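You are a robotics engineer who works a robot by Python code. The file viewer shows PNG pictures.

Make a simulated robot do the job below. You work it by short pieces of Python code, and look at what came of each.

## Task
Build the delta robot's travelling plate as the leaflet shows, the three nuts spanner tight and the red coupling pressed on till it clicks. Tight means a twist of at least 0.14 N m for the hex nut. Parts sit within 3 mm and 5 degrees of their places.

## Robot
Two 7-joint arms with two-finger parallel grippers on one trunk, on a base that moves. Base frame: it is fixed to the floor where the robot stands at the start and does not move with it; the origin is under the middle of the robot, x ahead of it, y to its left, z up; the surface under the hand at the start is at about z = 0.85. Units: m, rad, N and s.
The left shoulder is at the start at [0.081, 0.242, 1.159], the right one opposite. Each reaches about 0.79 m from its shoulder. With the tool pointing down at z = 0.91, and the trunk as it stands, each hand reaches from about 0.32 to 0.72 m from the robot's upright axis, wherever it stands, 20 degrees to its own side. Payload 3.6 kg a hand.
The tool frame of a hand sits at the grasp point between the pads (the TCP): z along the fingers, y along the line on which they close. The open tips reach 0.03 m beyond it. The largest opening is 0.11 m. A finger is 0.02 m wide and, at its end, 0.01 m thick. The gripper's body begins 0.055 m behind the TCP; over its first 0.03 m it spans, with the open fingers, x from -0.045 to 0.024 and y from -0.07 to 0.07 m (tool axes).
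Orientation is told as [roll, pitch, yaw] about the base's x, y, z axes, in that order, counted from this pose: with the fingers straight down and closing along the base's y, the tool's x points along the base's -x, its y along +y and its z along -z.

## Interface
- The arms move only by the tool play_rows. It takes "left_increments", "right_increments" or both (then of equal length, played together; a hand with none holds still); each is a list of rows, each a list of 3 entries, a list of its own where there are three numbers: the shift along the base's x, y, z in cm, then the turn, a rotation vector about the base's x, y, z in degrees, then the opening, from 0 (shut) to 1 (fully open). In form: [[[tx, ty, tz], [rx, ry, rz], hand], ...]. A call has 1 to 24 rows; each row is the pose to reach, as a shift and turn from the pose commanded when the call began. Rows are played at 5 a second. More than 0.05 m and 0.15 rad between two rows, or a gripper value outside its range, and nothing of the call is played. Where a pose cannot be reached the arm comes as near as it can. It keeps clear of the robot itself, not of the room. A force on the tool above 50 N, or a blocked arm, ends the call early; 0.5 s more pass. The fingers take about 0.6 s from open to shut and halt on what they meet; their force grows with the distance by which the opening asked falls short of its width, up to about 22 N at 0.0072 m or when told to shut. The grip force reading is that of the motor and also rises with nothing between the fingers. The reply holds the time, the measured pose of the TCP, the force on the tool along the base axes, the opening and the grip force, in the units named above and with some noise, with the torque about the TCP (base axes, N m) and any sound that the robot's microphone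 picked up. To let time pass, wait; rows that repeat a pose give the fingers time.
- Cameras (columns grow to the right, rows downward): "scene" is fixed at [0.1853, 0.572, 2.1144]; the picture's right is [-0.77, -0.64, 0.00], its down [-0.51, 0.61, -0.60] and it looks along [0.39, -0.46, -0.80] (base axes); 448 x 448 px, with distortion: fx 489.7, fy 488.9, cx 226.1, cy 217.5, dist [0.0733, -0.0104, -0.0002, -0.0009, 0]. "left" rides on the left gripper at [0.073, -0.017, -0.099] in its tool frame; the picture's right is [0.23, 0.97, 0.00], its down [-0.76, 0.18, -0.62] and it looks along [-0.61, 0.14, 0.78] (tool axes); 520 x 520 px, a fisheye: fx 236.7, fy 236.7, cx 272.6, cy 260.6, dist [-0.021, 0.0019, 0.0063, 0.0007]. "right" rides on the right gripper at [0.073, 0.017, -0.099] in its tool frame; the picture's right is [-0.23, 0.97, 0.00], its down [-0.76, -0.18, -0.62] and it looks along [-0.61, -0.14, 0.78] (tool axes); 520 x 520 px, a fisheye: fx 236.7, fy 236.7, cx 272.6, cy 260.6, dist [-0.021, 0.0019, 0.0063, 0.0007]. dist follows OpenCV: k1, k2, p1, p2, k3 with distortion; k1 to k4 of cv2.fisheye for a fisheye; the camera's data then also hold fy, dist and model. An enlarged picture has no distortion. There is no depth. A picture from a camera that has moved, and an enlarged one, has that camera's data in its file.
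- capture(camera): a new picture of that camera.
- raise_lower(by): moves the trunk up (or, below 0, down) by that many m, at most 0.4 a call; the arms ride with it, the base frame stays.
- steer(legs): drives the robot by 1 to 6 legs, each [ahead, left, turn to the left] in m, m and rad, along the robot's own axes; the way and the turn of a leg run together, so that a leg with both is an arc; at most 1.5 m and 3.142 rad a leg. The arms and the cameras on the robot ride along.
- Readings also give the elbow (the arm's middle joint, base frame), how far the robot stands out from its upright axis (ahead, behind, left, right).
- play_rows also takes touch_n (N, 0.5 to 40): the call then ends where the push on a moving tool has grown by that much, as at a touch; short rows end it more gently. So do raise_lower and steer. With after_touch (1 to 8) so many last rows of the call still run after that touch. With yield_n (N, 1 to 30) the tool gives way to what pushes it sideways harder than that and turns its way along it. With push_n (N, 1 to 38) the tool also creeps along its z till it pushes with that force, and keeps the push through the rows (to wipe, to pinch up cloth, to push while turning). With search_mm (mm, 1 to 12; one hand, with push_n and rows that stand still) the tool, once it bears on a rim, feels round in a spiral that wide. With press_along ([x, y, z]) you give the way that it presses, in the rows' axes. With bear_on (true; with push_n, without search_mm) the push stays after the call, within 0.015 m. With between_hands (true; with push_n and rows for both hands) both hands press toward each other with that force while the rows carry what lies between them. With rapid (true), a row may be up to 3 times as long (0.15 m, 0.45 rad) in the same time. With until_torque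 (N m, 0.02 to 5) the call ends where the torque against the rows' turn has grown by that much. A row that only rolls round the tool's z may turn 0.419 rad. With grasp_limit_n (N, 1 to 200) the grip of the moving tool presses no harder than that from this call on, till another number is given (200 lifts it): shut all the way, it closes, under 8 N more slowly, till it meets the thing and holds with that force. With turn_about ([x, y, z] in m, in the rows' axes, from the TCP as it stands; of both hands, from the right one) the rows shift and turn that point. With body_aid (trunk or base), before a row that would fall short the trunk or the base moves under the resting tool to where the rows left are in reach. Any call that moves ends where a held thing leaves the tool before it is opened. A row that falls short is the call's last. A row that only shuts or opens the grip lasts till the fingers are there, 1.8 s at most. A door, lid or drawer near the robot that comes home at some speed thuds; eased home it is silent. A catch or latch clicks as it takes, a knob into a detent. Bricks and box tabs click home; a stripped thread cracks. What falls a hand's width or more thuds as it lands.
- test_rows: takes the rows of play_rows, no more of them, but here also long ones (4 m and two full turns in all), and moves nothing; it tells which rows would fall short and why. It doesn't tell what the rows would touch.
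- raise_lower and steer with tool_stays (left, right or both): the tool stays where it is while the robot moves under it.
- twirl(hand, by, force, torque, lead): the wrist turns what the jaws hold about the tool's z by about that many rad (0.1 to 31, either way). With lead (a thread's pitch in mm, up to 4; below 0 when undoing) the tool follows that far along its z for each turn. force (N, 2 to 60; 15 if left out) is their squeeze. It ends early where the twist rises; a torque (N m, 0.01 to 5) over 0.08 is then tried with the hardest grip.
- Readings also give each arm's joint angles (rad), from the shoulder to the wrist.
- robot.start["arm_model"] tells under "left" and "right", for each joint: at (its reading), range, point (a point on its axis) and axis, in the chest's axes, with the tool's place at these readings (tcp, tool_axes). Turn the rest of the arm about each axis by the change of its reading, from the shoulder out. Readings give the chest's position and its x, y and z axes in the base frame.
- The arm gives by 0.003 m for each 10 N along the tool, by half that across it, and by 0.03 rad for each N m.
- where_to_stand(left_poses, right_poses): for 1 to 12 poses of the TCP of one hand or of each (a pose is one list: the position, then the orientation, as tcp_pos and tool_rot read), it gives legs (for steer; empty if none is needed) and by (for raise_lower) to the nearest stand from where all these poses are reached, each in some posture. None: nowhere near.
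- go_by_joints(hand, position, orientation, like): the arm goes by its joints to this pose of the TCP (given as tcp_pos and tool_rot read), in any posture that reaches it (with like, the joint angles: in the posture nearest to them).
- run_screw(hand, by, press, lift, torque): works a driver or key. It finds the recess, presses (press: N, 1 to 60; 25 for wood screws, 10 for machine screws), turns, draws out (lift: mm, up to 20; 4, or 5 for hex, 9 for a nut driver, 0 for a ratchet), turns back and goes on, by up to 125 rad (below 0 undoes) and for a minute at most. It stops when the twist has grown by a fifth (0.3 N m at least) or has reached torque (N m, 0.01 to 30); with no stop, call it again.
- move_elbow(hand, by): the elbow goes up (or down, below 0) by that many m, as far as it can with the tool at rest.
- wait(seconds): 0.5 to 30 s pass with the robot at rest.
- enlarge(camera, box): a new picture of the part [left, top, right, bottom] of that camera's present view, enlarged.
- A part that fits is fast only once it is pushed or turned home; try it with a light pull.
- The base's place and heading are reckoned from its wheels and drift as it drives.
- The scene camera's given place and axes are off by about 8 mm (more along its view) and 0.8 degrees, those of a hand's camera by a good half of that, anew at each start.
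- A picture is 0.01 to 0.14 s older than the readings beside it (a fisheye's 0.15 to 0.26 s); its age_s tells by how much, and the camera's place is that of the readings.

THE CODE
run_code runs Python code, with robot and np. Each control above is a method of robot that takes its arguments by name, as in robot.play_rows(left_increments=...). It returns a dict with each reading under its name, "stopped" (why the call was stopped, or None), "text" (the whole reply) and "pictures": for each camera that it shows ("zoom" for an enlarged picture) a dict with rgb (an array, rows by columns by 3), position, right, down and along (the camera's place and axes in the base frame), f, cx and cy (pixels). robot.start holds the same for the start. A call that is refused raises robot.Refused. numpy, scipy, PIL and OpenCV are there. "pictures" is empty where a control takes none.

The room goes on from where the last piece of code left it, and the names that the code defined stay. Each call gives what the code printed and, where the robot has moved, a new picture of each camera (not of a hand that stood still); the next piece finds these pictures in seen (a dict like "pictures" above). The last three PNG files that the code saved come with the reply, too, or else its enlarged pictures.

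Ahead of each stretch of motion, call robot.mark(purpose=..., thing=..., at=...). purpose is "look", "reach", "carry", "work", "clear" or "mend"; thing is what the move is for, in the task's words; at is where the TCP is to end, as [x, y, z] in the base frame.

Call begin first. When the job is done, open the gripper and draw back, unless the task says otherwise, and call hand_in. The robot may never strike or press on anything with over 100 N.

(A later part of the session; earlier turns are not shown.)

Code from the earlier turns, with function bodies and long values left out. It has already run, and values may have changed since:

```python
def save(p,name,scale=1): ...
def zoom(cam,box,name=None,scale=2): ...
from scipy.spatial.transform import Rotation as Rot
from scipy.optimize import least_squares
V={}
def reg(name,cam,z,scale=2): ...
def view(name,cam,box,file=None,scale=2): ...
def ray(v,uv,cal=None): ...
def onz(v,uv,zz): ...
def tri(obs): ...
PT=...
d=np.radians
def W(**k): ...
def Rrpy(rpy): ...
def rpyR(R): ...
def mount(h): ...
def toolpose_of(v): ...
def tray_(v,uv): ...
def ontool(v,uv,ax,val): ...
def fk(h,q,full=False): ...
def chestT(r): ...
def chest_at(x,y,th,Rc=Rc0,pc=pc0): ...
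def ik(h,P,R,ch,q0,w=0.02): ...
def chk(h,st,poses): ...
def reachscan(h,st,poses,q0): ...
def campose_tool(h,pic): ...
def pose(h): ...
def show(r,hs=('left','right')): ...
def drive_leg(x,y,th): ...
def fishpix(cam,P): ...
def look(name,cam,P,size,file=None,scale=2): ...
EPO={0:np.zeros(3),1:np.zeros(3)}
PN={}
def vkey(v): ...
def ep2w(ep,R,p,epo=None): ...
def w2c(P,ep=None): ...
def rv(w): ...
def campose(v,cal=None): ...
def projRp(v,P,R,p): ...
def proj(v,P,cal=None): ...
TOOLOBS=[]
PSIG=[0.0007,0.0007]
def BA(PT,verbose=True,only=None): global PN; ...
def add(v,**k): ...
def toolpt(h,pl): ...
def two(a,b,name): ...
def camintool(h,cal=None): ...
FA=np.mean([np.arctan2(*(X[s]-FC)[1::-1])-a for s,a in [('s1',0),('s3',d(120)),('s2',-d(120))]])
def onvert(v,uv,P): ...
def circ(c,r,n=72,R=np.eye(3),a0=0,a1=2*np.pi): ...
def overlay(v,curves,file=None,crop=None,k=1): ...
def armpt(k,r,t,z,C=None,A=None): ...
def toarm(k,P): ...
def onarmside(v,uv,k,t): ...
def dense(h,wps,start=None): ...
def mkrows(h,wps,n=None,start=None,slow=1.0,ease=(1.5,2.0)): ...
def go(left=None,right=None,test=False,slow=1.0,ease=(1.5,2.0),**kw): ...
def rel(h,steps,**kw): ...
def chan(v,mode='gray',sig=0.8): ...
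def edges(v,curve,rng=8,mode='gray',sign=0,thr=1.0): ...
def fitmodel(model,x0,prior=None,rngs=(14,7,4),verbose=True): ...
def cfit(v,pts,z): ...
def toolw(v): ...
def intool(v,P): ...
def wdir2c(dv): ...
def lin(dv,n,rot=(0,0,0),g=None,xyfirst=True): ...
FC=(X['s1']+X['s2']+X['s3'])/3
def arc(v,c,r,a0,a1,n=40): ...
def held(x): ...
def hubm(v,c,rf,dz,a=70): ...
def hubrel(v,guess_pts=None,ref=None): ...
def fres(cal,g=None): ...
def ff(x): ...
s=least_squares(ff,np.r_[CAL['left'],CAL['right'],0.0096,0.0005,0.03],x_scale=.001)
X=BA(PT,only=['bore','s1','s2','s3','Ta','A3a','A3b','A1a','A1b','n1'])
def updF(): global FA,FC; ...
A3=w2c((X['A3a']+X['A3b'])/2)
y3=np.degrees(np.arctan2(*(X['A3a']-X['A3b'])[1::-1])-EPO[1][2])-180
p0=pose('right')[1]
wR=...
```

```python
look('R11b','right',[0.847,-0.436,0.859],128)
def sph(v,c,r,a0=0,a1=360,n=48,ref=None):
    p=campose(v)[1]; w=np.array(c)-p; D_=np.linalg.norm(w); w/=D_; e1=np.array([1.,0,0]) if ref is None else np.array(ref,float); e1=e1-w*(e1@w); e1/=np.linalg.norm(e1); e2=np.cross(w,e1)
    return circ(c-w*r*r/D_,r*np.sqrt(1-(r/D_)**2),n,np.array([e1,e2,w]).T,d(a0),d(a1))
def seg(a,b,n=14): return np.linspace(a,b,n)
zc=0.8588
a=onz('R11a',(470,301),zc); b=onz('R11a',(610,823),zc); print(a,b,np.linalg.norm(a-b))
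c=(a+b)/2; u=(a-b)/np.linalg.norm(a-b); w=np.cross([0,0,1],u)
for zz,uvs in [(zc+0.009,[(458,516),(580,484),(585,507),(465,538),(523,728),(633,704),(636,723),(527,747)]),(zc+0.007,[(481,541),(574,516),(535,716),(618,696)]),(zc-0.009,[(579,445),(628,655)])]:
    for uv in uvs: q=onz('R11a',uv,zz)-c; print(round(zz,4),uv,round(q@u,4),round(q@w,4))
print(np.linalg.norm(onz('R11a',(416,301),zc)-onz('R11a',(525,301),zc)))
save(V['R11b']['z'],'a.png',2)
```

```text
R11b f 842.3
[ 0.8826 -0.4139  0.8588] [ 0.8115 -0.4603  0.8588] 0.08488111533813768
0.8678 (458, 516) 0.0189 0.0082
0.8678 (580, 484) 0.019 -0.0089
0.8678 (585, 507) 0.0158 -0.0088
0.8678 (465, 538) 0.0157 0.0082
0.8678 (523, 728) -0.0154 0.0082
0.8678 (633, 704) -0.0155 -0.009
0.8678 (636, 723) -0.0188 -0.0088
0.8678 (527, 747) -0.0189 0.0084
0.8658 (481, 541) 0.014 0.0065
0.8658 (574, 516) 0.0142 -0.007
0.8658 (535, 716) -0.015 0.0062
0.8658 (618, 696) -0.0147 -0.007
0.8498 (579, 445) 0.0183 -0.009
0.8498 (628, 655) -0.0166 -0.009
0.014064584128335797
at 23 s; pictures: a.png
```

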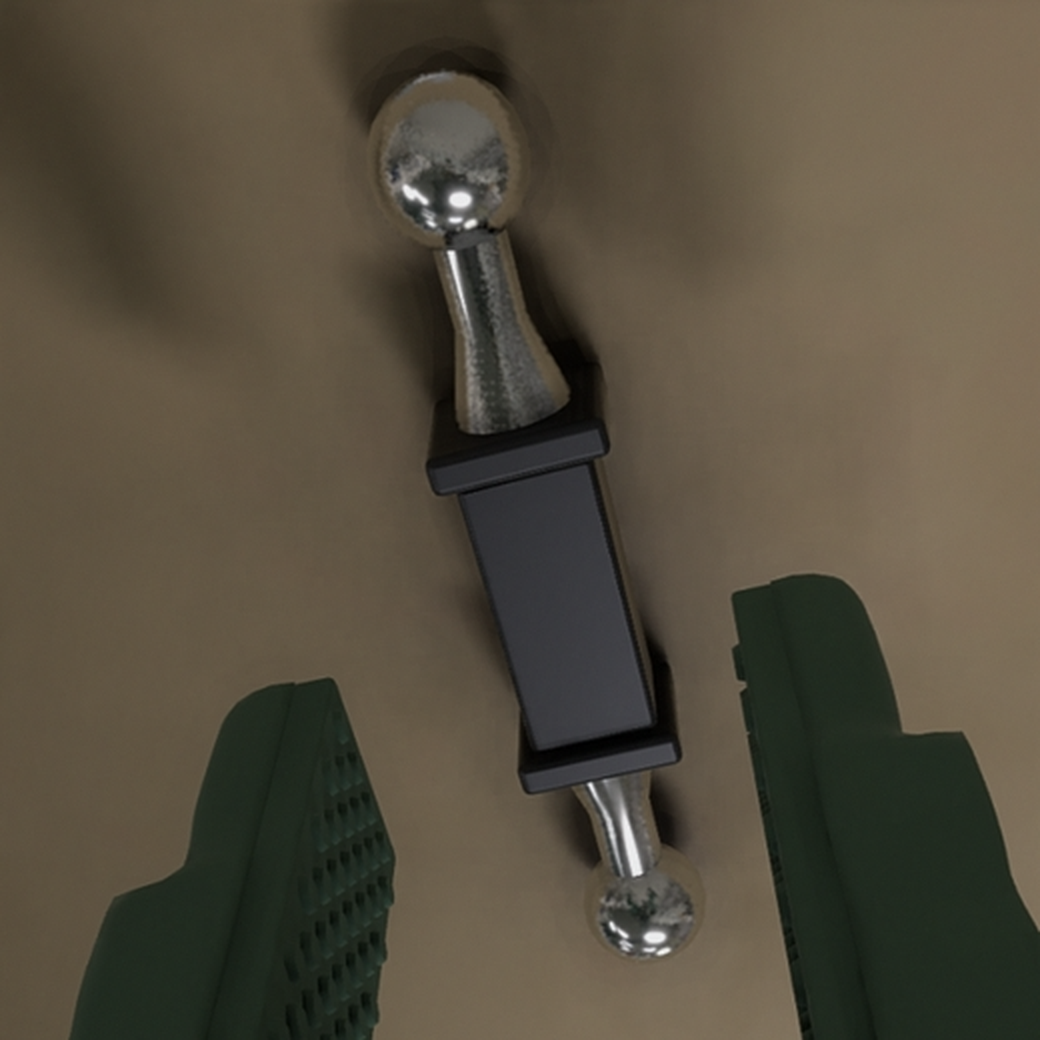

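```python
def align(h,v,Pw,Rw,ptool,n=4,extra=None,**kw):
    """shift and turn that bring the tool point ptool to Pw and the tool's axes to Rw (world), from picture v"""
    Rt,pt=toolw(v); dv=wdir2c(Pw-Rw@np.array(ptool)-pt); rot=np.degrees(wdir2c(Rot.from_matrix(Rw@Rt.T).as_rotvec())); print('shift',dv,'turn',rot); return dv,rot
yaw=np.degrees(np.arctan2(u[1],u[0]))-180; cA=c+w*(-0.0003)
dv,rot=align('right','R11a',cA,Rrpy(d([0,0,yaw])),[0,0,0.032])
r=rel('right',lin(dv,4,rot)+[(dv,rot,None),(dv,rot,0.0)])
look('R12a','right',toolpt('right',[0,0,0.03]),160,'a.png')
```

```text
shift [-0.0015 -0.0013 -0.0331] turn [-0.037  -0.035   1.2303]
t 24.8 stopped: None
right [0.8449, -0.4403, 0.8904] [   0.06   -0.06 -147.54] F [0.3, -0.3, 0.4] T [0.0, 0.02, 0.0] gap 0.0133 22.4 q [1.609, 0.902, -1.599, 1.082, -2.098, 1.695, -0.733]
  > right joints allow a turn about the tool's z of: [4.014, -2.269]
R12a f 672.0
at 25 s; pictures: scene, right, a.png
```

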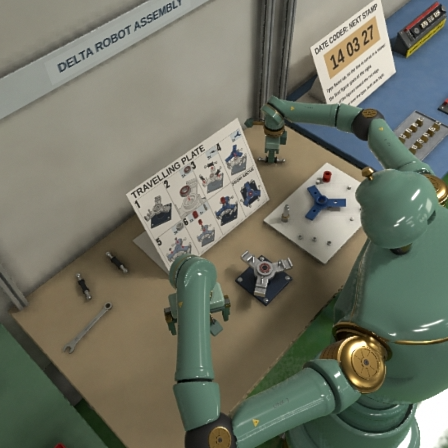

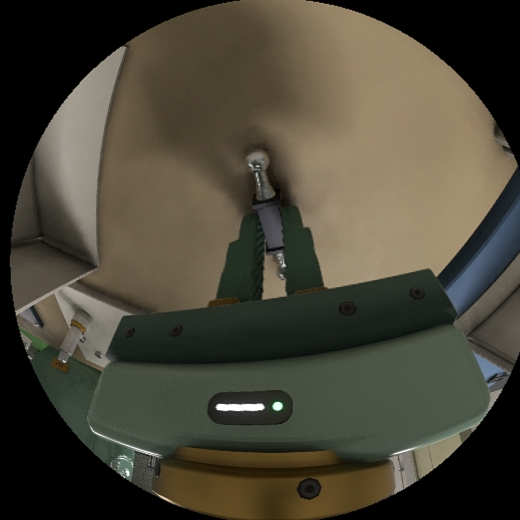

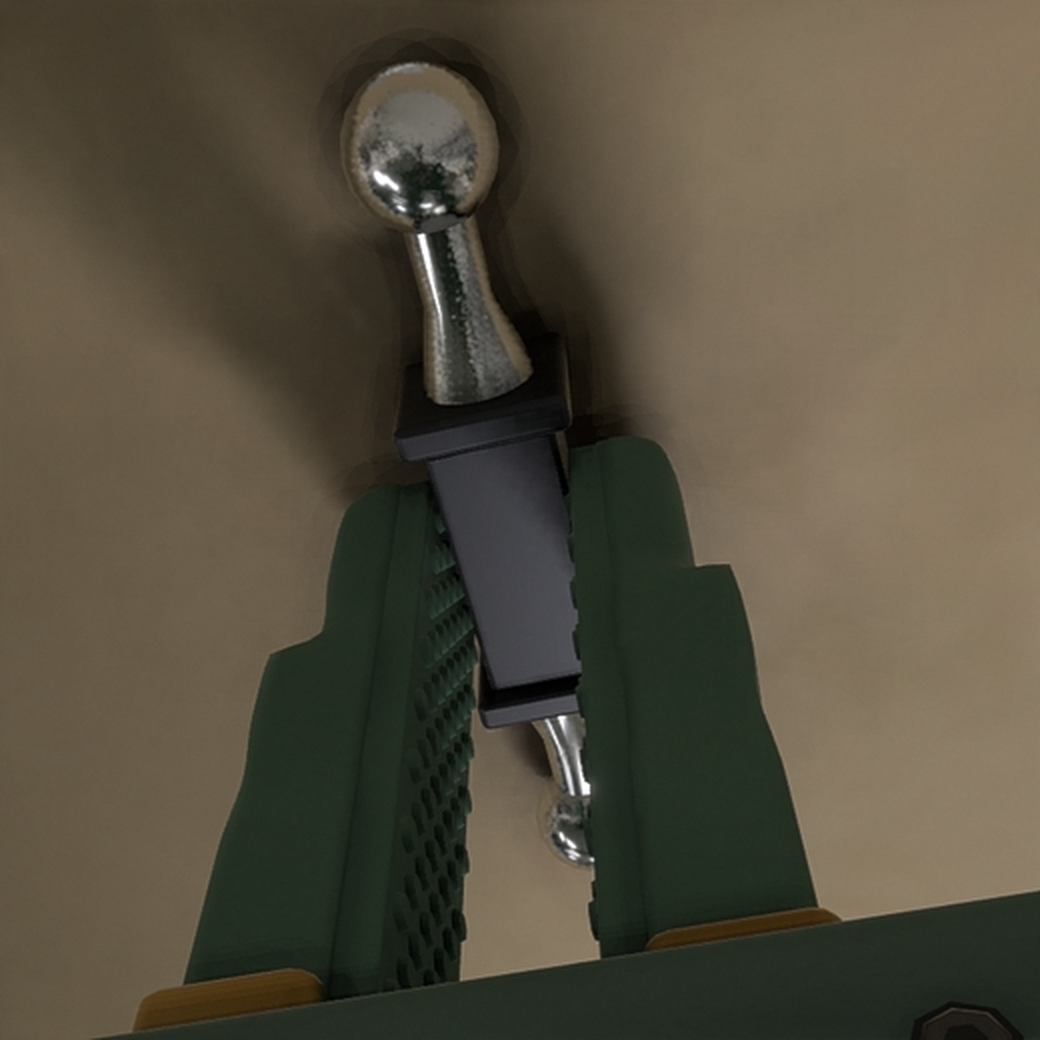

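```python
G3=w2c(armpt(3,0.0665,0,0.915)); yg=np.degrees(FA-EPO[1][2])+120-270; p0=pose('right')[1]; print(G3,yg)
wR=[([p0[0],p0[1],0.93],[0,0,-147.5],None),([0.72,-0.41,1.01],[0,0,-149],None),([0.60,-0.25,1.03],[0,0,-151],None),([G3[0],G3[1]-0.03,1.015],[0,0,yg],None),([G3[0],G3[1],0.978],[0,0,yg],None)]
go(right=wR,test=True)
robot.mark(purpose='carry',thing='ball axle',at=[G3[0],G3[1],0.947])
r=go(right=wR)
look('R13a','right',toolpt('right',[0,0.0,0.05]),190,'a.png'); look('L13f','left',armpt(3,0.06,0,0.93),60,'b.png')
```

```text
[0.5503 0.0209 0.915 ] -153.65976698453224
20 every row is in reach
t 29.3 stopped: None
right [0.5512, 0.0187, 0.9793] [   0.11    0.11 -153.44] F [1.1, -0.5, -0.7] T [-0.02, 0.02, 0.0] gap 0.0133 22.3 q [1.712, 0.058, -1.508, 1.827, -2.257, 2.011, 0.803]
  > right joints allow a turn about the tool's z of: [2.618, -4.014]
R13a f 521.8
L13f f 1212.4
at 29 s; pictures: scene, right, a.png, b.png
```

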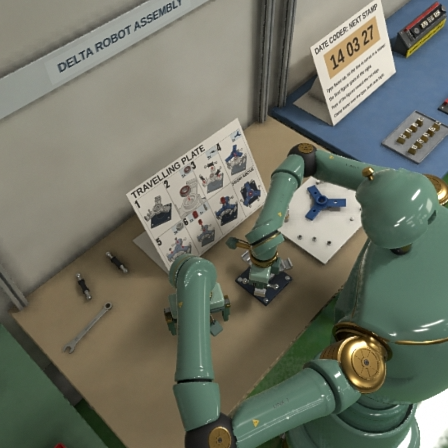

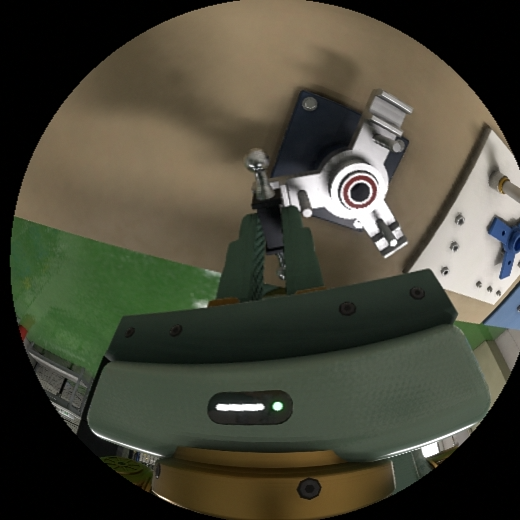

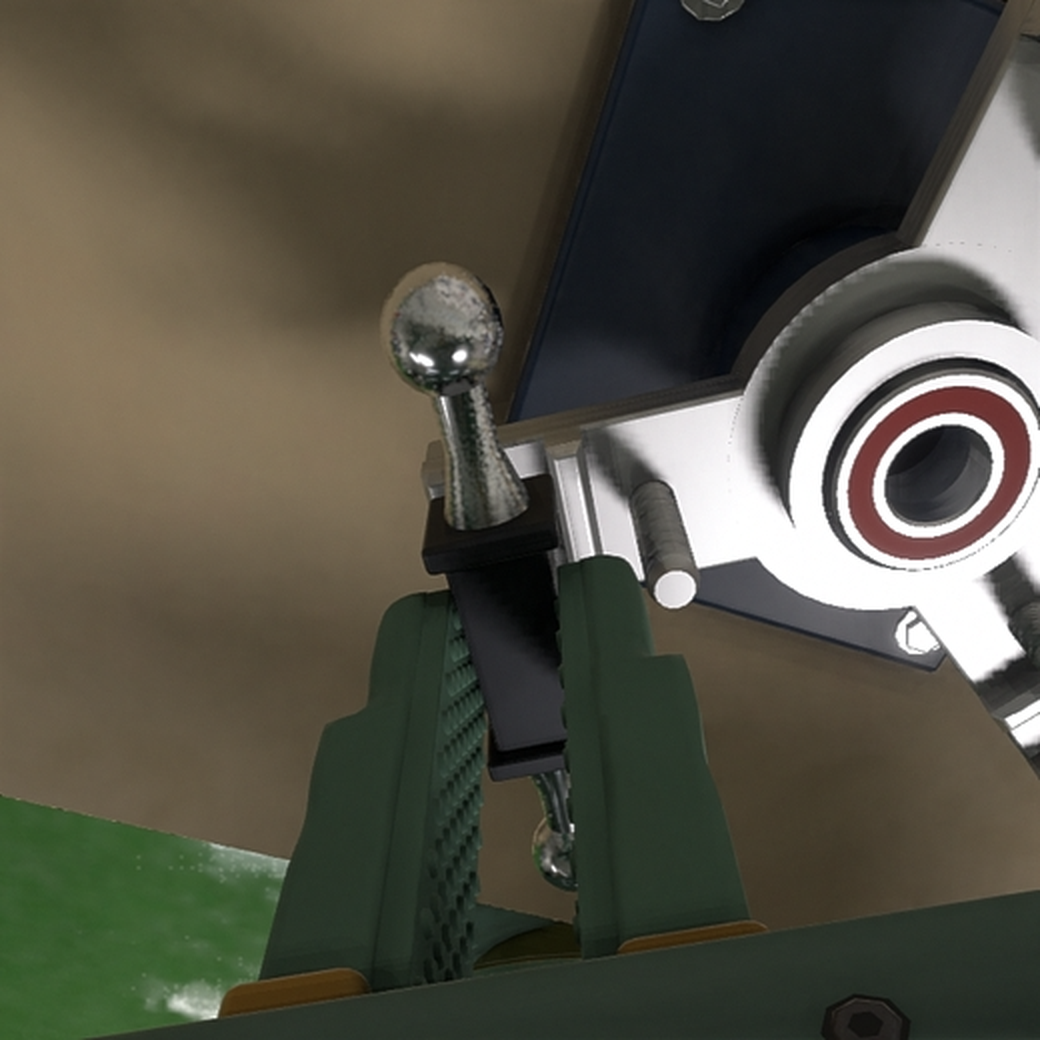

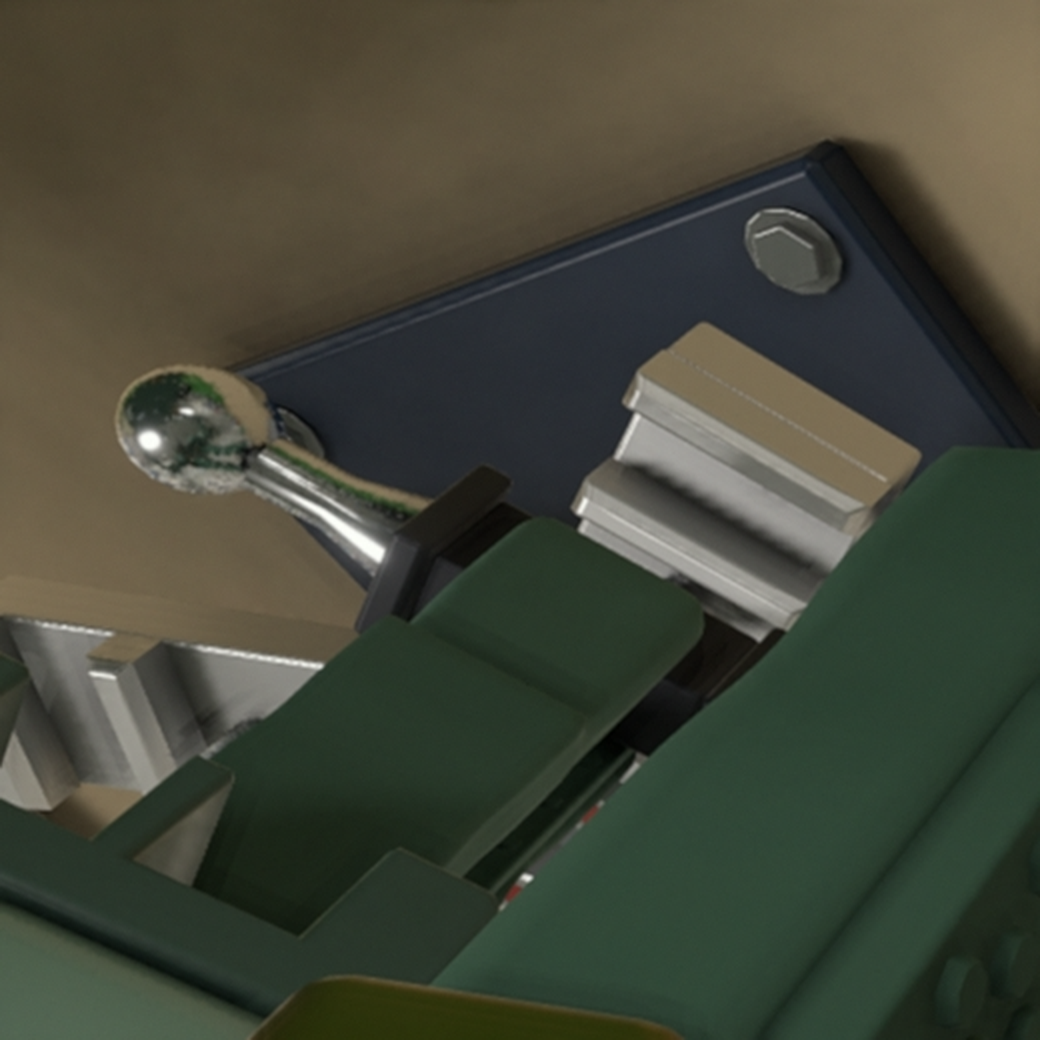

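```python
look('R13f','right',[FC[0]+0.005,FC[1]-0.005,0.925],150,'a.png'); look('R13g','right',armpt(1,0.06,0,0.915),75,'b.png')
overlay('R6f',[np.array([armpt(3,r_,-0.0145,0.917),armpt(3,r_,0.0145,0.917)]) for r_ in (0.053,0.058,0.075,0.08)]+[np.array([armpt(3,0.03,t_,0.908),armpt(3,0.08,t_,0.908)]) for t_ in (-0.0145,0.0145)],'c.png',crop=(330,140,630,480),k=3)
```

```text
R13f f 525.3
R13g f 747.9
at 29 s; pictures: a.png, b.png, c.png
```

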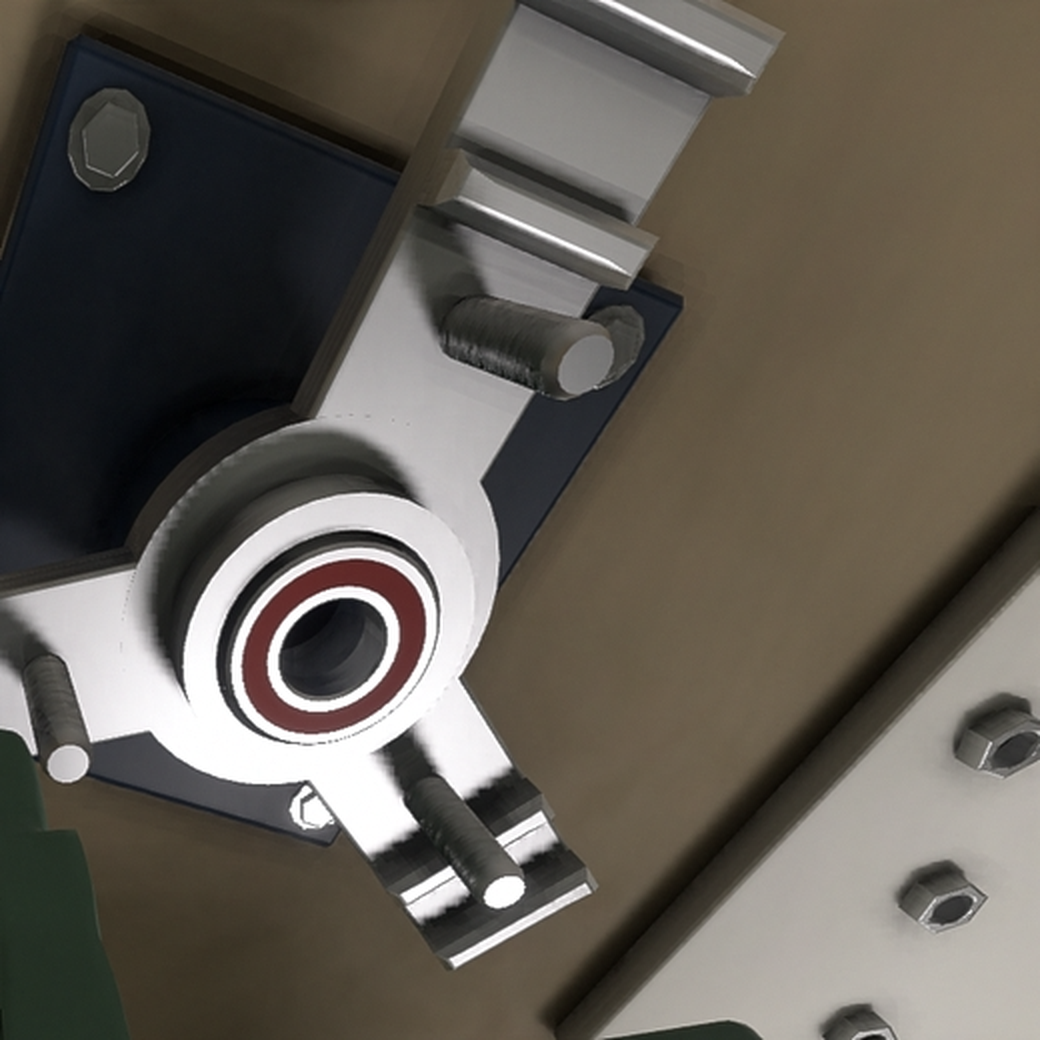

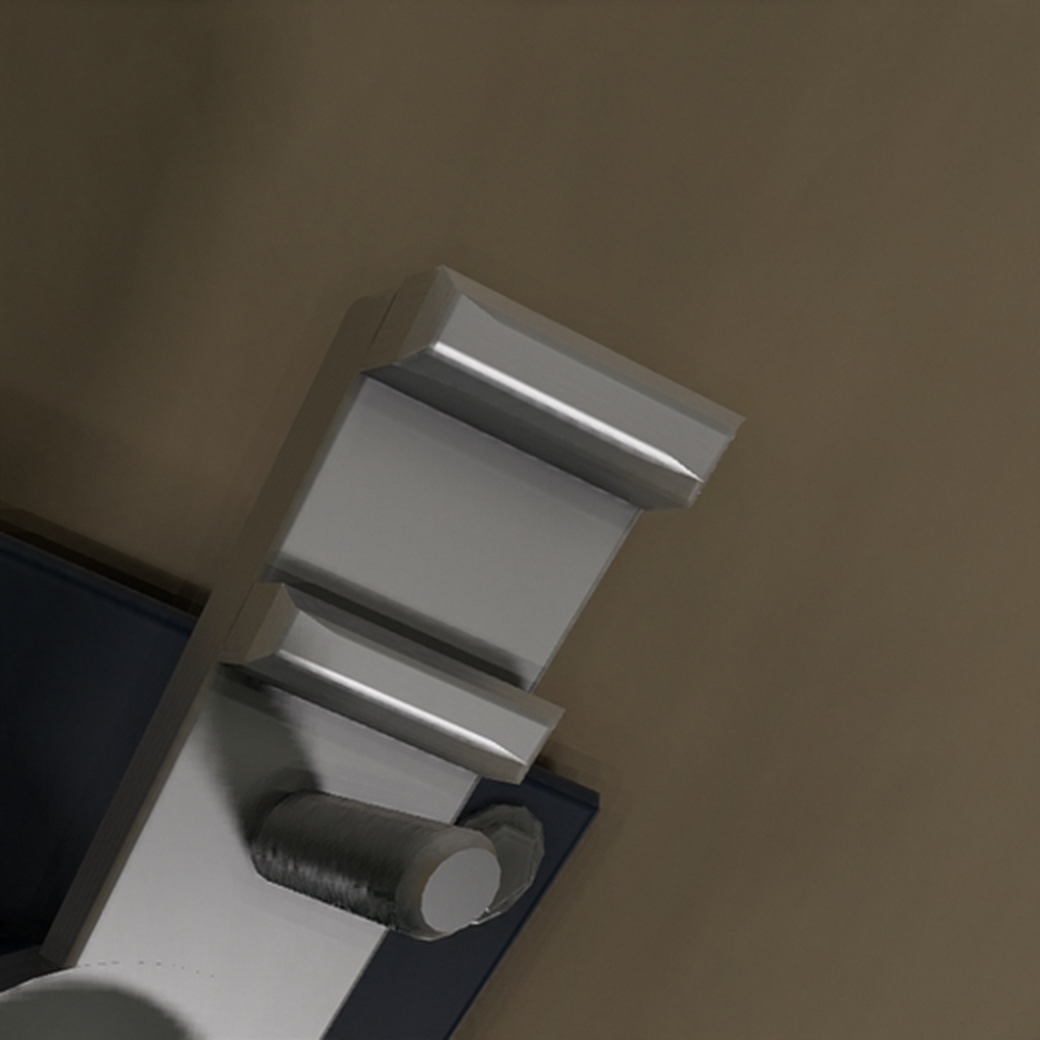

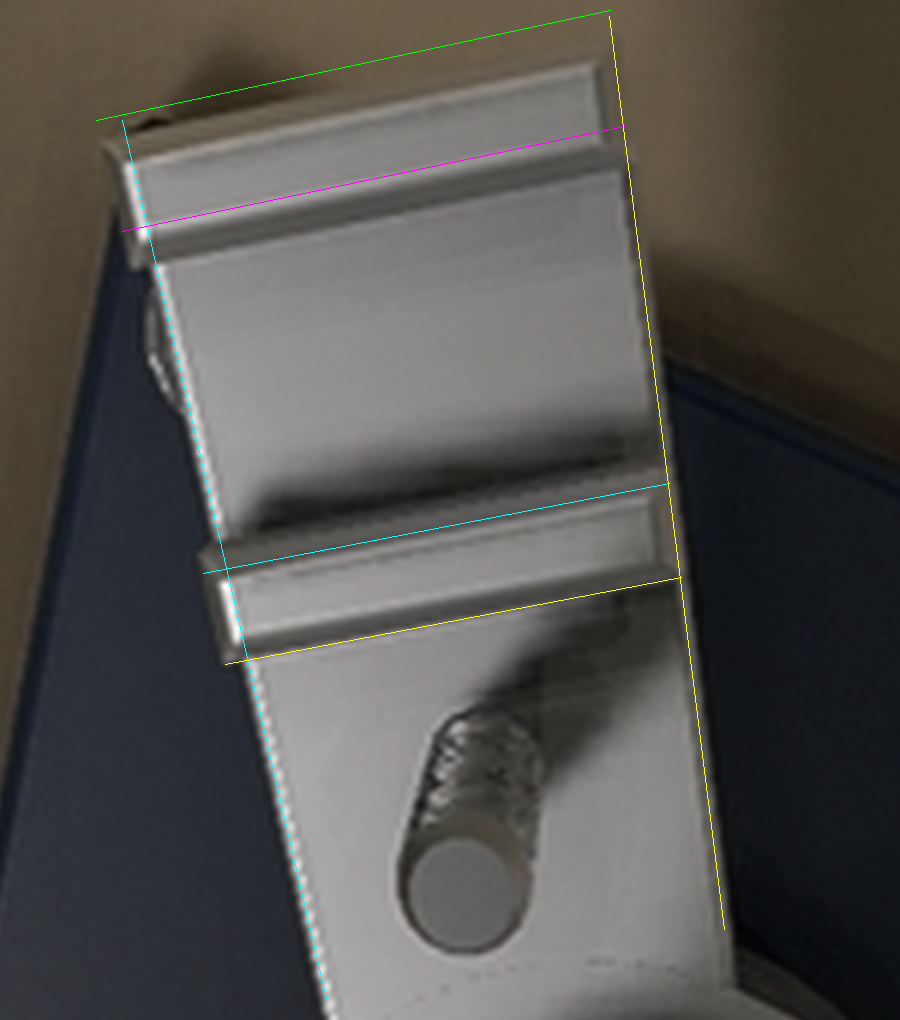

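```python
def topfit(v,uv,z,r,mode='gray',name=None,rngs=(7,4,3),a=None):
    c=onz(v,uv,z); x=fitmodel(lambda x:[(v,circ([x[0],x[1],z],x[2],36) if a is None else arc(v,[x[0],x[1],z],x[2],*a),mode,0)],[c[0],c[1],r],rngs=rngs)
    u_=tuple(proj(v,[x[0],x[1],z])[0])
    if name: add(v,**{name:u_})
    return u_
for n,uv in [('s1',(585,364)),('s2',(503,891)),('s3',(68,762))]: print(topfit('R13f',uv,0.9408,0.003,name=n,rngs=(4,3)))
print(topfit('R13f',(333,648),0.9214,0.0138,'logred','bearin'))
add('R13f',b4=(110,141),n2=(953,909)); print(topfit('R6f',(485,437),0.9408,0.003,name='s3',rngs=(3,2)))
X=BA(PT,only=['bore','s1','s2','s3','b4','n2']); updF()
def onarmz(v,uv,k,z): return toarm(k,onz(v,uv,z))
for zz in (0.915,0.916):
    print(zz,[np.round(onarmz('R13g',uv,1,zz)[:2]*1000,1).tolist() for uv in [(443,265),(746,417),(424,352),(691,508),(285,583),(566,708),(246,665),(522,783)]])
    print(zz,[np.round(onarmz('R6f',uv,3,zz)[:2]*1000,1).tolist() for uv in [(365,186.7),(533,153),(374.3,230),(540.7,195),(397.7,322.7),(552.7,294),(406,361.7),(556.7,332.7)]])
print(onarmside('R13g',(361,373),1,0.015), onarmside('R13g',(465,295),1,0.0138))
print('bearing',onz('R13f',PT['bearin'][0][1],0.9214))
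```

```text
fit [ 0.6211 -0.0422  0.003 ] n [36] med res 0.17
(np.float64(585.387658706076), np.float64(364.6774737392261))
fit [ 0.5542 -0.0759  0.003 ] n [36] med res 0.08
(np.float64(503.9172062361712), np.float64(891.8396629167243))
fit [ 0.5585 -0.0011  0.003 ] n [36] med res 0.07
(np.float64(67.71750518932532), np.float64(763.6753502618592))
fit [ 0.5779 -0.0399  0.0137] n [36] med res 0.2
(np.float64(332.3877861703395), np.float64(650.6601469198459))
fit [ 0.5592 -0.0001  0.0032] n [36] med res 0.45
(np.float64(484.9307397688039), np.float64(439.13850893162174))
scene [-4.1 -2.4  3.5] [-0.02 -0.42  0.83] sd [2.5 2.6 2.6] [0.1  0.1  0.08]
left [ 1.1  0.1 -7.2] [0.05 0.02 0.36] sd [0.3 0.3 0.2] [0.1  0.08 0.07]
right [-0.3  2.  -2. ] [ 0.    0.05 -0.14] sd [0.2 0.2 0.2] [0.08 0.07 0.05]
epoch 1 [-1.  -2.3] 0.47
('left', 0.0) [-0.1 -0.4 -0.4] [-0.    0.   -0.02]
('left', 3.2) [-1.4 -0.2 -0.4] [ 0.    0.03 -0.04]
('left', 5.7) [ 1.3 -0.8  1. ] [-0.03 -0.01  0.21]
('right', 0.0) [-0.1  0.4 -0.2] [0.02 0.02 0.03]
('right', 3.2) [-0.9 -0.1  0.8] [-0.02  0.   -0.09]
('right', 5.7) [ 0.9 -0.4 -0.2] [ 0.   -0.01 -0.01]
('right', 11.0) [-0.1  0.7  0.3] [-0.01 -0.    0.06]
('right', 29.3) [ 0.1  0.7 -0.7] [ 0.01 -0.   -0.02]
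n2 [ 0.5409 -0.2465  0.866 ] [('R0', [0, 2]), ('R6f', [103, 1])]
b4 [0.6299 0.0078 0.8609] []
s3 [0.5588 0.0001 0.941 ] [('Sf', [-1, -2]), ('L3f', [-2, 1]), ('R6f', [-1, -2])]
bore [ 0.5782 -0.0387  0.9186] [('Sf', [1, 3])]
s1 [ 0.6211 -0.0407  0.941 ] []
s2 [ 0.5546 -0.0741  0.941 ] []
[ 0.5782 -0.0382  0.941 ] -3.2531211143580663
0.915 [[79.0, 15.1], [79.0, -14.5], [74.4, 13.2], [73.1, -14.6], [58.6, 15.0], [58.6, -14.5], [52.7, 14.8], [52.7, -14.7]]
0.915 [[79.2, 14.6], [78.9, -14.3], [73.2, 14.8], [73.3, -14.7], [59.1, 14.5], [58.9, -14.7], [52.6, 14.7], [52.7, -14.5]]
0.916 [[78.8, 15.5], [78.8, -14.0], [74.2, 13.6], [72.9, -14.1], [58.5, 15.4], [58.5, -14.0], [52.6, 15.2], [52.7, -14.2]]
0.916 [[79.2, 14.5], [78.9, -14.3], [73.2, 14.6], [73.3, -14.7], [59.2, 14.3], [59.0, -14.7], [52.8, 14.5], [52.9, -14.5]]
[0.0731 0.015  0.9091] [0.0773 0.0138 0.9185]
bearing [ 0.5781 -0.0386  0.9214]
at 29 s; pictures: none, as the robot has not moved
```

```python
PT['n2']=[o for o in PT['n2'] if o[0]!='R6f']; add('R6f',n3=(201,960)); X=BA(PT,verbose=False); updF()
AX=dict(L=0.0425,rb=0.007,fo=0.019,fi=0.0155,fh=0.0085,bh=0.007)
def axlecurves(v,c,R,held=True):
    """R: columns = along the axle (toward the camera), across, down"""
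    P=lambda a,b,z: c+R@np.array([a,b,z]); fo,fi,fh,bh=AX['fo'],AX['fi'],AX['fh'],AX['bh']
    return [sph(v,P(AX['L'],0,0),AX['rb'],-140,140,ref=R[:,0]),sph(v,P(-AX['L'],0,0),AX['rb'],-140,140,ref=-R[:,0]),
      np.array([P(fo,-fh,-fh),P(fo,fh,-fh),P(fi,fh,-fh),P(fi,-fh,-fh),P(fo,-fh,-fh),P(fo,-fh,fh),P(fo,fh,fh),P(fo,fh,-fh)]),np.array([P(-fo,-fh,-fh),P(-fo,fh,-fh),P(-fi,fh,-fh),P(-fi,-fh,-fh),P(-fo,-fh,-fh)]),
      np.array([P(fi,-bh,-bh),P(-fi,-bh,-bh),P(-fi,bh,-bh),P(fi,bh,-bh)])]
def ptsfit(v,obs,x0,prior=None):
    """pose of a thing in the tool: obs = (point in its own axes, pixel)"""
    Rt,pt=toolw(v); Q=np.array([o[0] for o in obs]); U=np.array([o[1] for o in obs],float)
    f=lambda x: np.r_[(proj(v,pt+(x[:3]+Q@rv(x[3:]).T)@Rt.T)-U).ravel()/1.5,prior(x) if prior else []]
    s=least_squares(f,x0,x_scale=.001); print('in tool',np.round(s.x[:3]*1000,2),np.round(np.degrees(s.x[3:]),2),'res',np.round(s.fun,1)); return s.x
Rt,pt=toolw('R13a')
xa=fitmodel(lambda x:[('R13a',sph('R13a',pt+Rt@x,0.007,-140,140,ref=Rt[:,0]),'gray',0)],[0.0425,0,0.032],prior=lambda x:(x[2:]-0.032)/0.001,rngs=(12,6,3)); ub=proj('R13a',pt+Rt@xa)[0]; print(ub)
xa=ptsfit('R13a',[([.0425,0,0],ub),([.019,-.0085,-.0085],(421,556)),([.019,.0085,-.0085],(557,523)),([.0155,-.0085,-.0085],(427,575)),([.0155,.0085,-.0085],(560,546)),([-.0155,-.0085,-.0085],(488,761)),([-.019,-.0085,-.0085],(492,781)),([.019,.0085,.0085],(548,472))],[0,0,0.032,0,0,0],prior=lambda x:x[3:]/[0.01,0.01,0.01])
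overlay('R13a',axlecurves('R13a',pt+Rt@xa[:3],Rt@rv(xa[3:]))+[np.array([armpt(3,r_,-0.0148,0.916),armpt(3,r_,0.0148,0.916)]) for r_ in (0.0527,0.0588,0.0732,0.079)],'a.png',crop=(330,240,730,920),k=2)
print(toarm(3,pt+Rt@xa[:3]),np.degrees(rpyR(Rt@rv(xa[3:]))),np.degrees(FA)+120-270)
```

```text
[ 0.5783 -0.0383  0.9408] -3.2435062920961153
fit [ 0.0423 -0.0001  0.0315] n [48] med res 0.83
[438.8973 329.7532]
in tool [ 0.06  0.1  31.49] [ 0.52  0.54 -0.01] res [ 0.6 -1.3  0.9 -2.5 -3.1  0.3  2.   1.1 -1.3  1.8 -0.   1.1  1.1 -0.1  0.  -0.1  0.9  0.9 -0. ]
[ 0.066  -0.0008  0.9459] [  -0.3312    0.6044 -152.8361] -153.24350629209613
at 29 s; pictures: a.png
```

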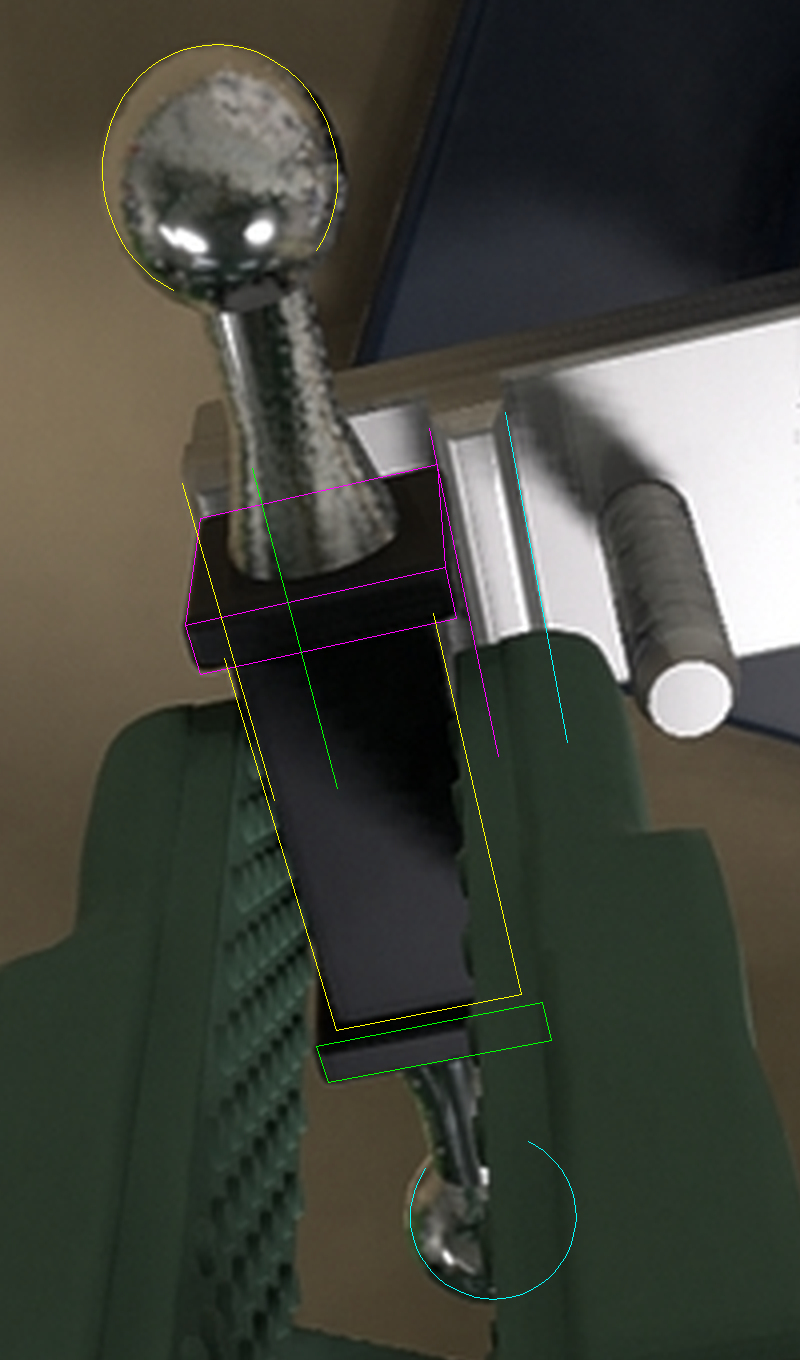

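```python
def place_axle(h,v,k,xa,yaw):
    Rt,pt=toolw(v); cur=pt+Rt@xa[:3]; tgt=armpt(k,0.066,0,0.9158); dv=wdir2c(tgt-cur); dy=(yaw-np.degrees(rpyR(Rt)[2])+180)%360-180
    rp=np.degrees(rpyR(Rt)); rot=np.array([-rp[0]*0,-rp[1]*0,dy]); print('shift',dv,'turn',rot)
    zs=[0.004,0.009,0.014,0.018,0.021,0.0235,0.026,0.028,0.030,0.0315]; zs=np.array(zs)+(-dv[2]-0.030)*np.minimum(1,np.arange(1,11)/4)
    st=[([dv[0]*min(1,(i+1)/2),dv[1]*min(1,(i+1)/2),-z_],rot*min(1,(i+1)/2),None) for i,z_ in enumerate(zs)]
    return rel(h,st,touch_n=5)
r=place_axle('right','R13a',3,xa,np.degrees(FA)+120-270)
look('R14a','right',toolpt('right',[0,0.015,0.03]),190,'a.png'); look('L14f','left',armpt(3,0.066,0,0.915),40,'b.png')
```

```text
shift [-0.0007 -0.0003 -0.0301] turn [-0.     -0.     -0.4025]
t 31.4 stopped: stopped in row 8 (right hand): the force on the tool changed by as much as was asked; the commanded pose now lies on the row's line, as far along as the tool got
right [0.5512, 0.0192, 0.9537] [   0.34    0.11 -153.84] F [0.9, -1.5, -1.1] T [-0.1, -0.05, 0.02] gap 0.0133 22.1 q [1.669, 0.056, -1.546, 1.824, -2.288, 1.974, 0.829]
  > right joints allow a turn about the tool's z of: [2.443, -4.014]
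  > stopped in row 8 (right hand): the force on the tool changed by as much as was asked; the commanded pose now lies on the row's line, as far along as the tool got
R14a f 525.9
L14f f 1885.4
at 31 s; pictures: scene, right, a.png, b.png
```

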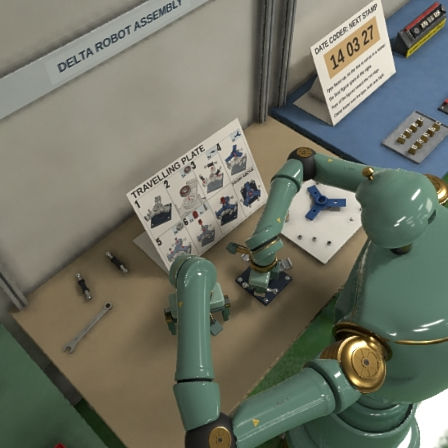

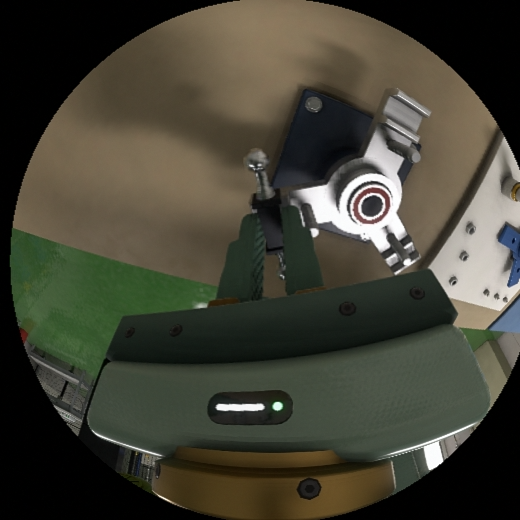

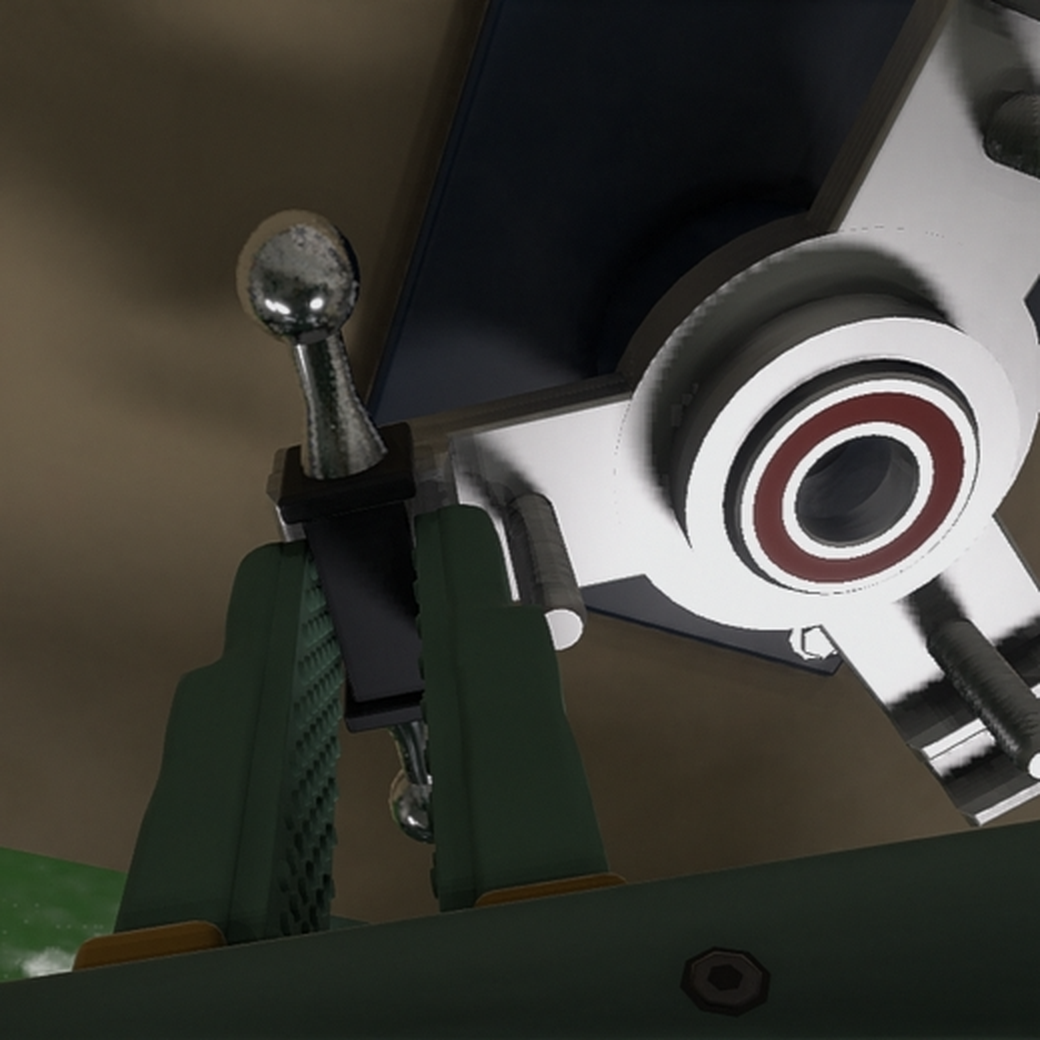

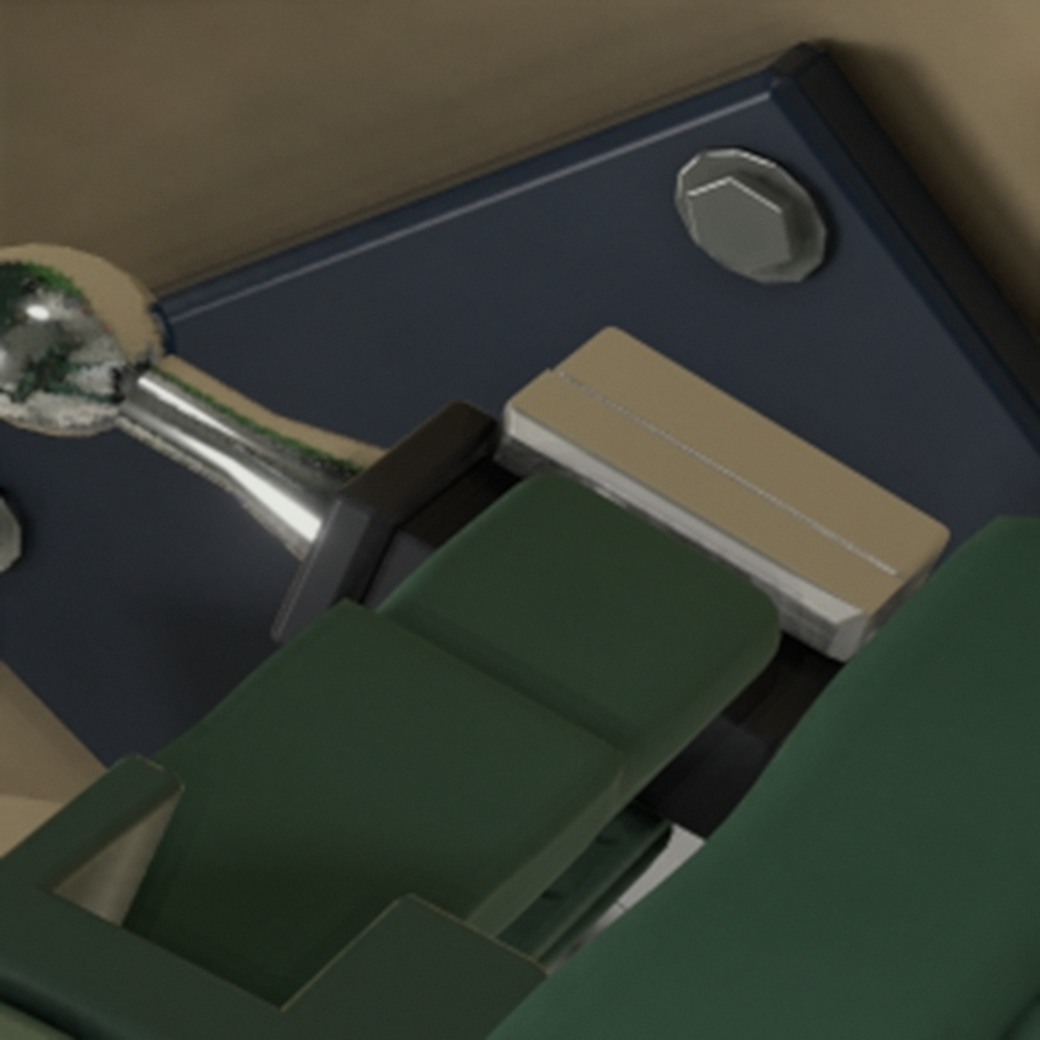

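```python
def locate(obs,verbose=True,rs=0.0012):
    """set the pose correction of one picture time from known world points: obs = (view, point, pixel)"""
    k=vkey(obs[0][0])
    def f(x):
        PN[k]=x; return np.r_[np.concatenate([(proj(v,P)[0]-np.array(uv))/1.0 for v,P,uv in obs]),x[:3]/0.004,x[3:]/rs]
    s=least_squares(f,np.zeros(6),x_scale=.001); PN[k]=s.x
    if verbose: print('PN',np.round(s.x[:3]*1000,1),np.round(np.degrees(s.x[3:]),2),'res',np.round(s.fun[:-6],1))
X['bearin']=onz('R13f',PT['bearin'][0][1],X['bore'][2]+0.003)
look('R14f','right',[FC[0]+0.005,FC[1]-0.005,0.925],170,'a.png')
for n in ['s1','s2','s3','b4','bearin']: print(n,proj('R14f',X[n]))
```

```text
R14f f 423.4
s1 [[553.7072 378.4893]]
s2 [[455.348  854.2435]]
s3 [[ 58.5262 747.2751]]
b4 [[ 90.6859 175.4251]]
bearin [[298.4001 637.6517]]
at 31 s; pictures: a.png
```

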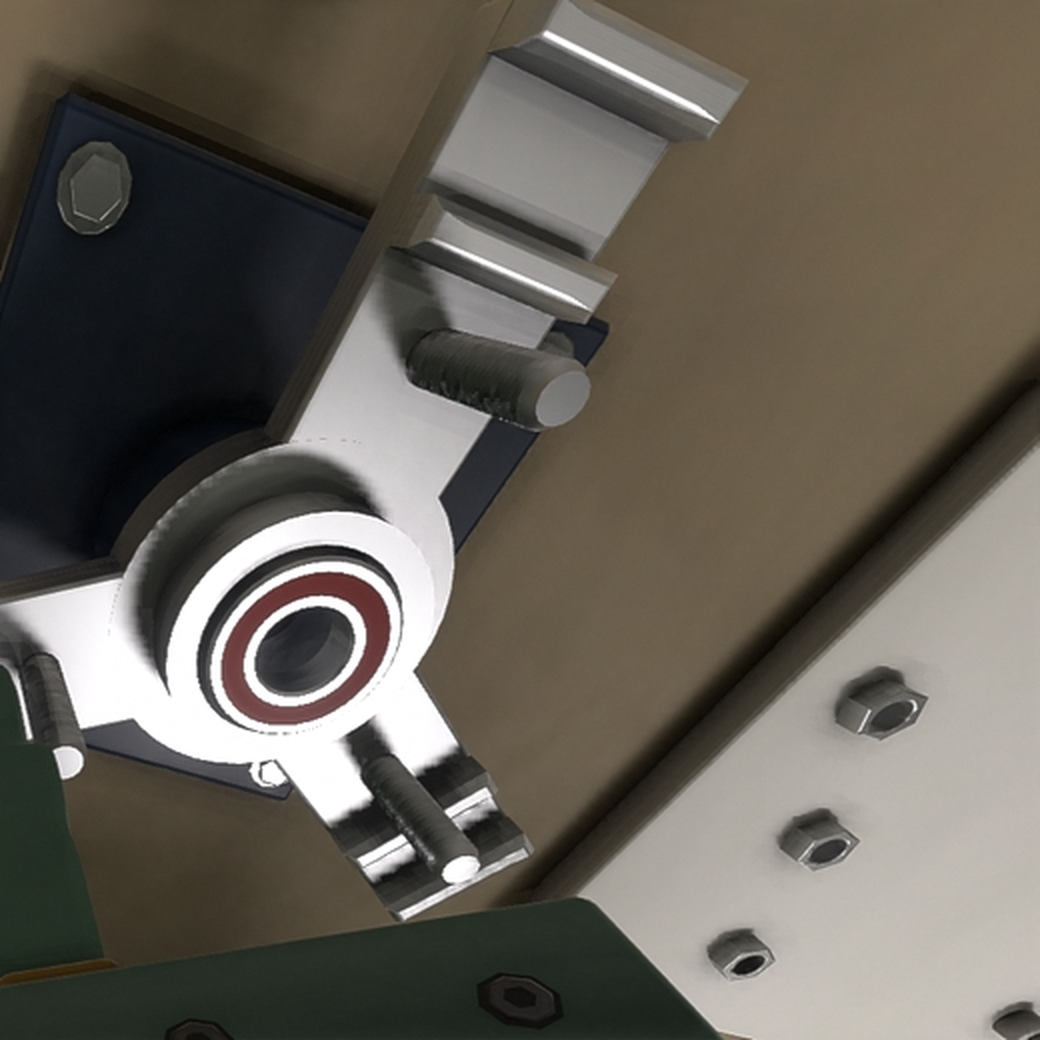

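```python
v='R14f'
ob=[(v,X['s1'],topfit(v,(563,398),0.9408,0.003,rngs=(4,3))),(v,X['s2'],topfit(v,(459,868),0.9408,0.003,rngs=(4,3))),(v,X['s3'],(66,761)),(v,X['bearin'],topfit(v,(305,651),0.9214,0.0138,'logred')),(v,X['b4'],(96,187)),(v,X['n1'],(892,713)),(v,X['n2'],(826,849)),(v,X['n3'],(748,962))]
locate(ob); Rt,pt=toolw(v); print(toarm(3,pt+Rt@xa[:3]),np.degrees(rpyR(Rt)))
```

```text
fit [ 0.6196 -0.0433  0.003 ] n [36] med res 0.03
fit [ 0.5521 -0.0771  0.003 ] n [36] med res 0.12
fit [ 0.576  -0.0408  0.0138] n [36] med res 0.19
PN [ 1.6  1.7 -1.6] [-0.09  0.04  0.06] res [-0.2 -0.3  0.2 -1.4 -1.   1.2  0.4 -1.2  0.2  0.9 -0.6  1.7  1.8 -0.6 -0.3  0. ]
[ 0.0664 -0.0013  0.9218] [   0.3554   -0.0331 -153.3257]
at 31 s; pictures: none, as the robot has not moved
```

```python
dv=wdir2c(armpt(3,-0.0005,0.0011,0)-armpt(3,0,0,0)); print(dv)
r=rel('right',[([dv[0],dv[1],-z_],(0,0,0),None) for z_ in (0,0.001,0.0025,0.004,0.0055,0.007,0.008)],touch_n=7)
look('R15f','right',[FC[0]+0.005,FC[1]-0.005,0.925],170,'a.png'); look('L15f','left',armpt(3,0.066,0,0.915),40,'b.png')
```

```text
[-0.0008 -0.0009  0.    ]
t 33.1 stopped: None
right [0.5495, 0.0188, 0.9487] [   0.23    0.17 -153.84] F [4.0, -2.0, 5.0] T [-0.06, -0.05, 0.01] gap 0.0133 22.1 q [1.658, 0.059, -1.553, 1.829, -2.297, 1.963, 0.836]
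  > right joints allow a turn about the tool's z of: [2.443, -4.014]
R15f f 422.1
L15f f 1885.4
at 33 s; pictures: scene, right, a.png, b.png
```

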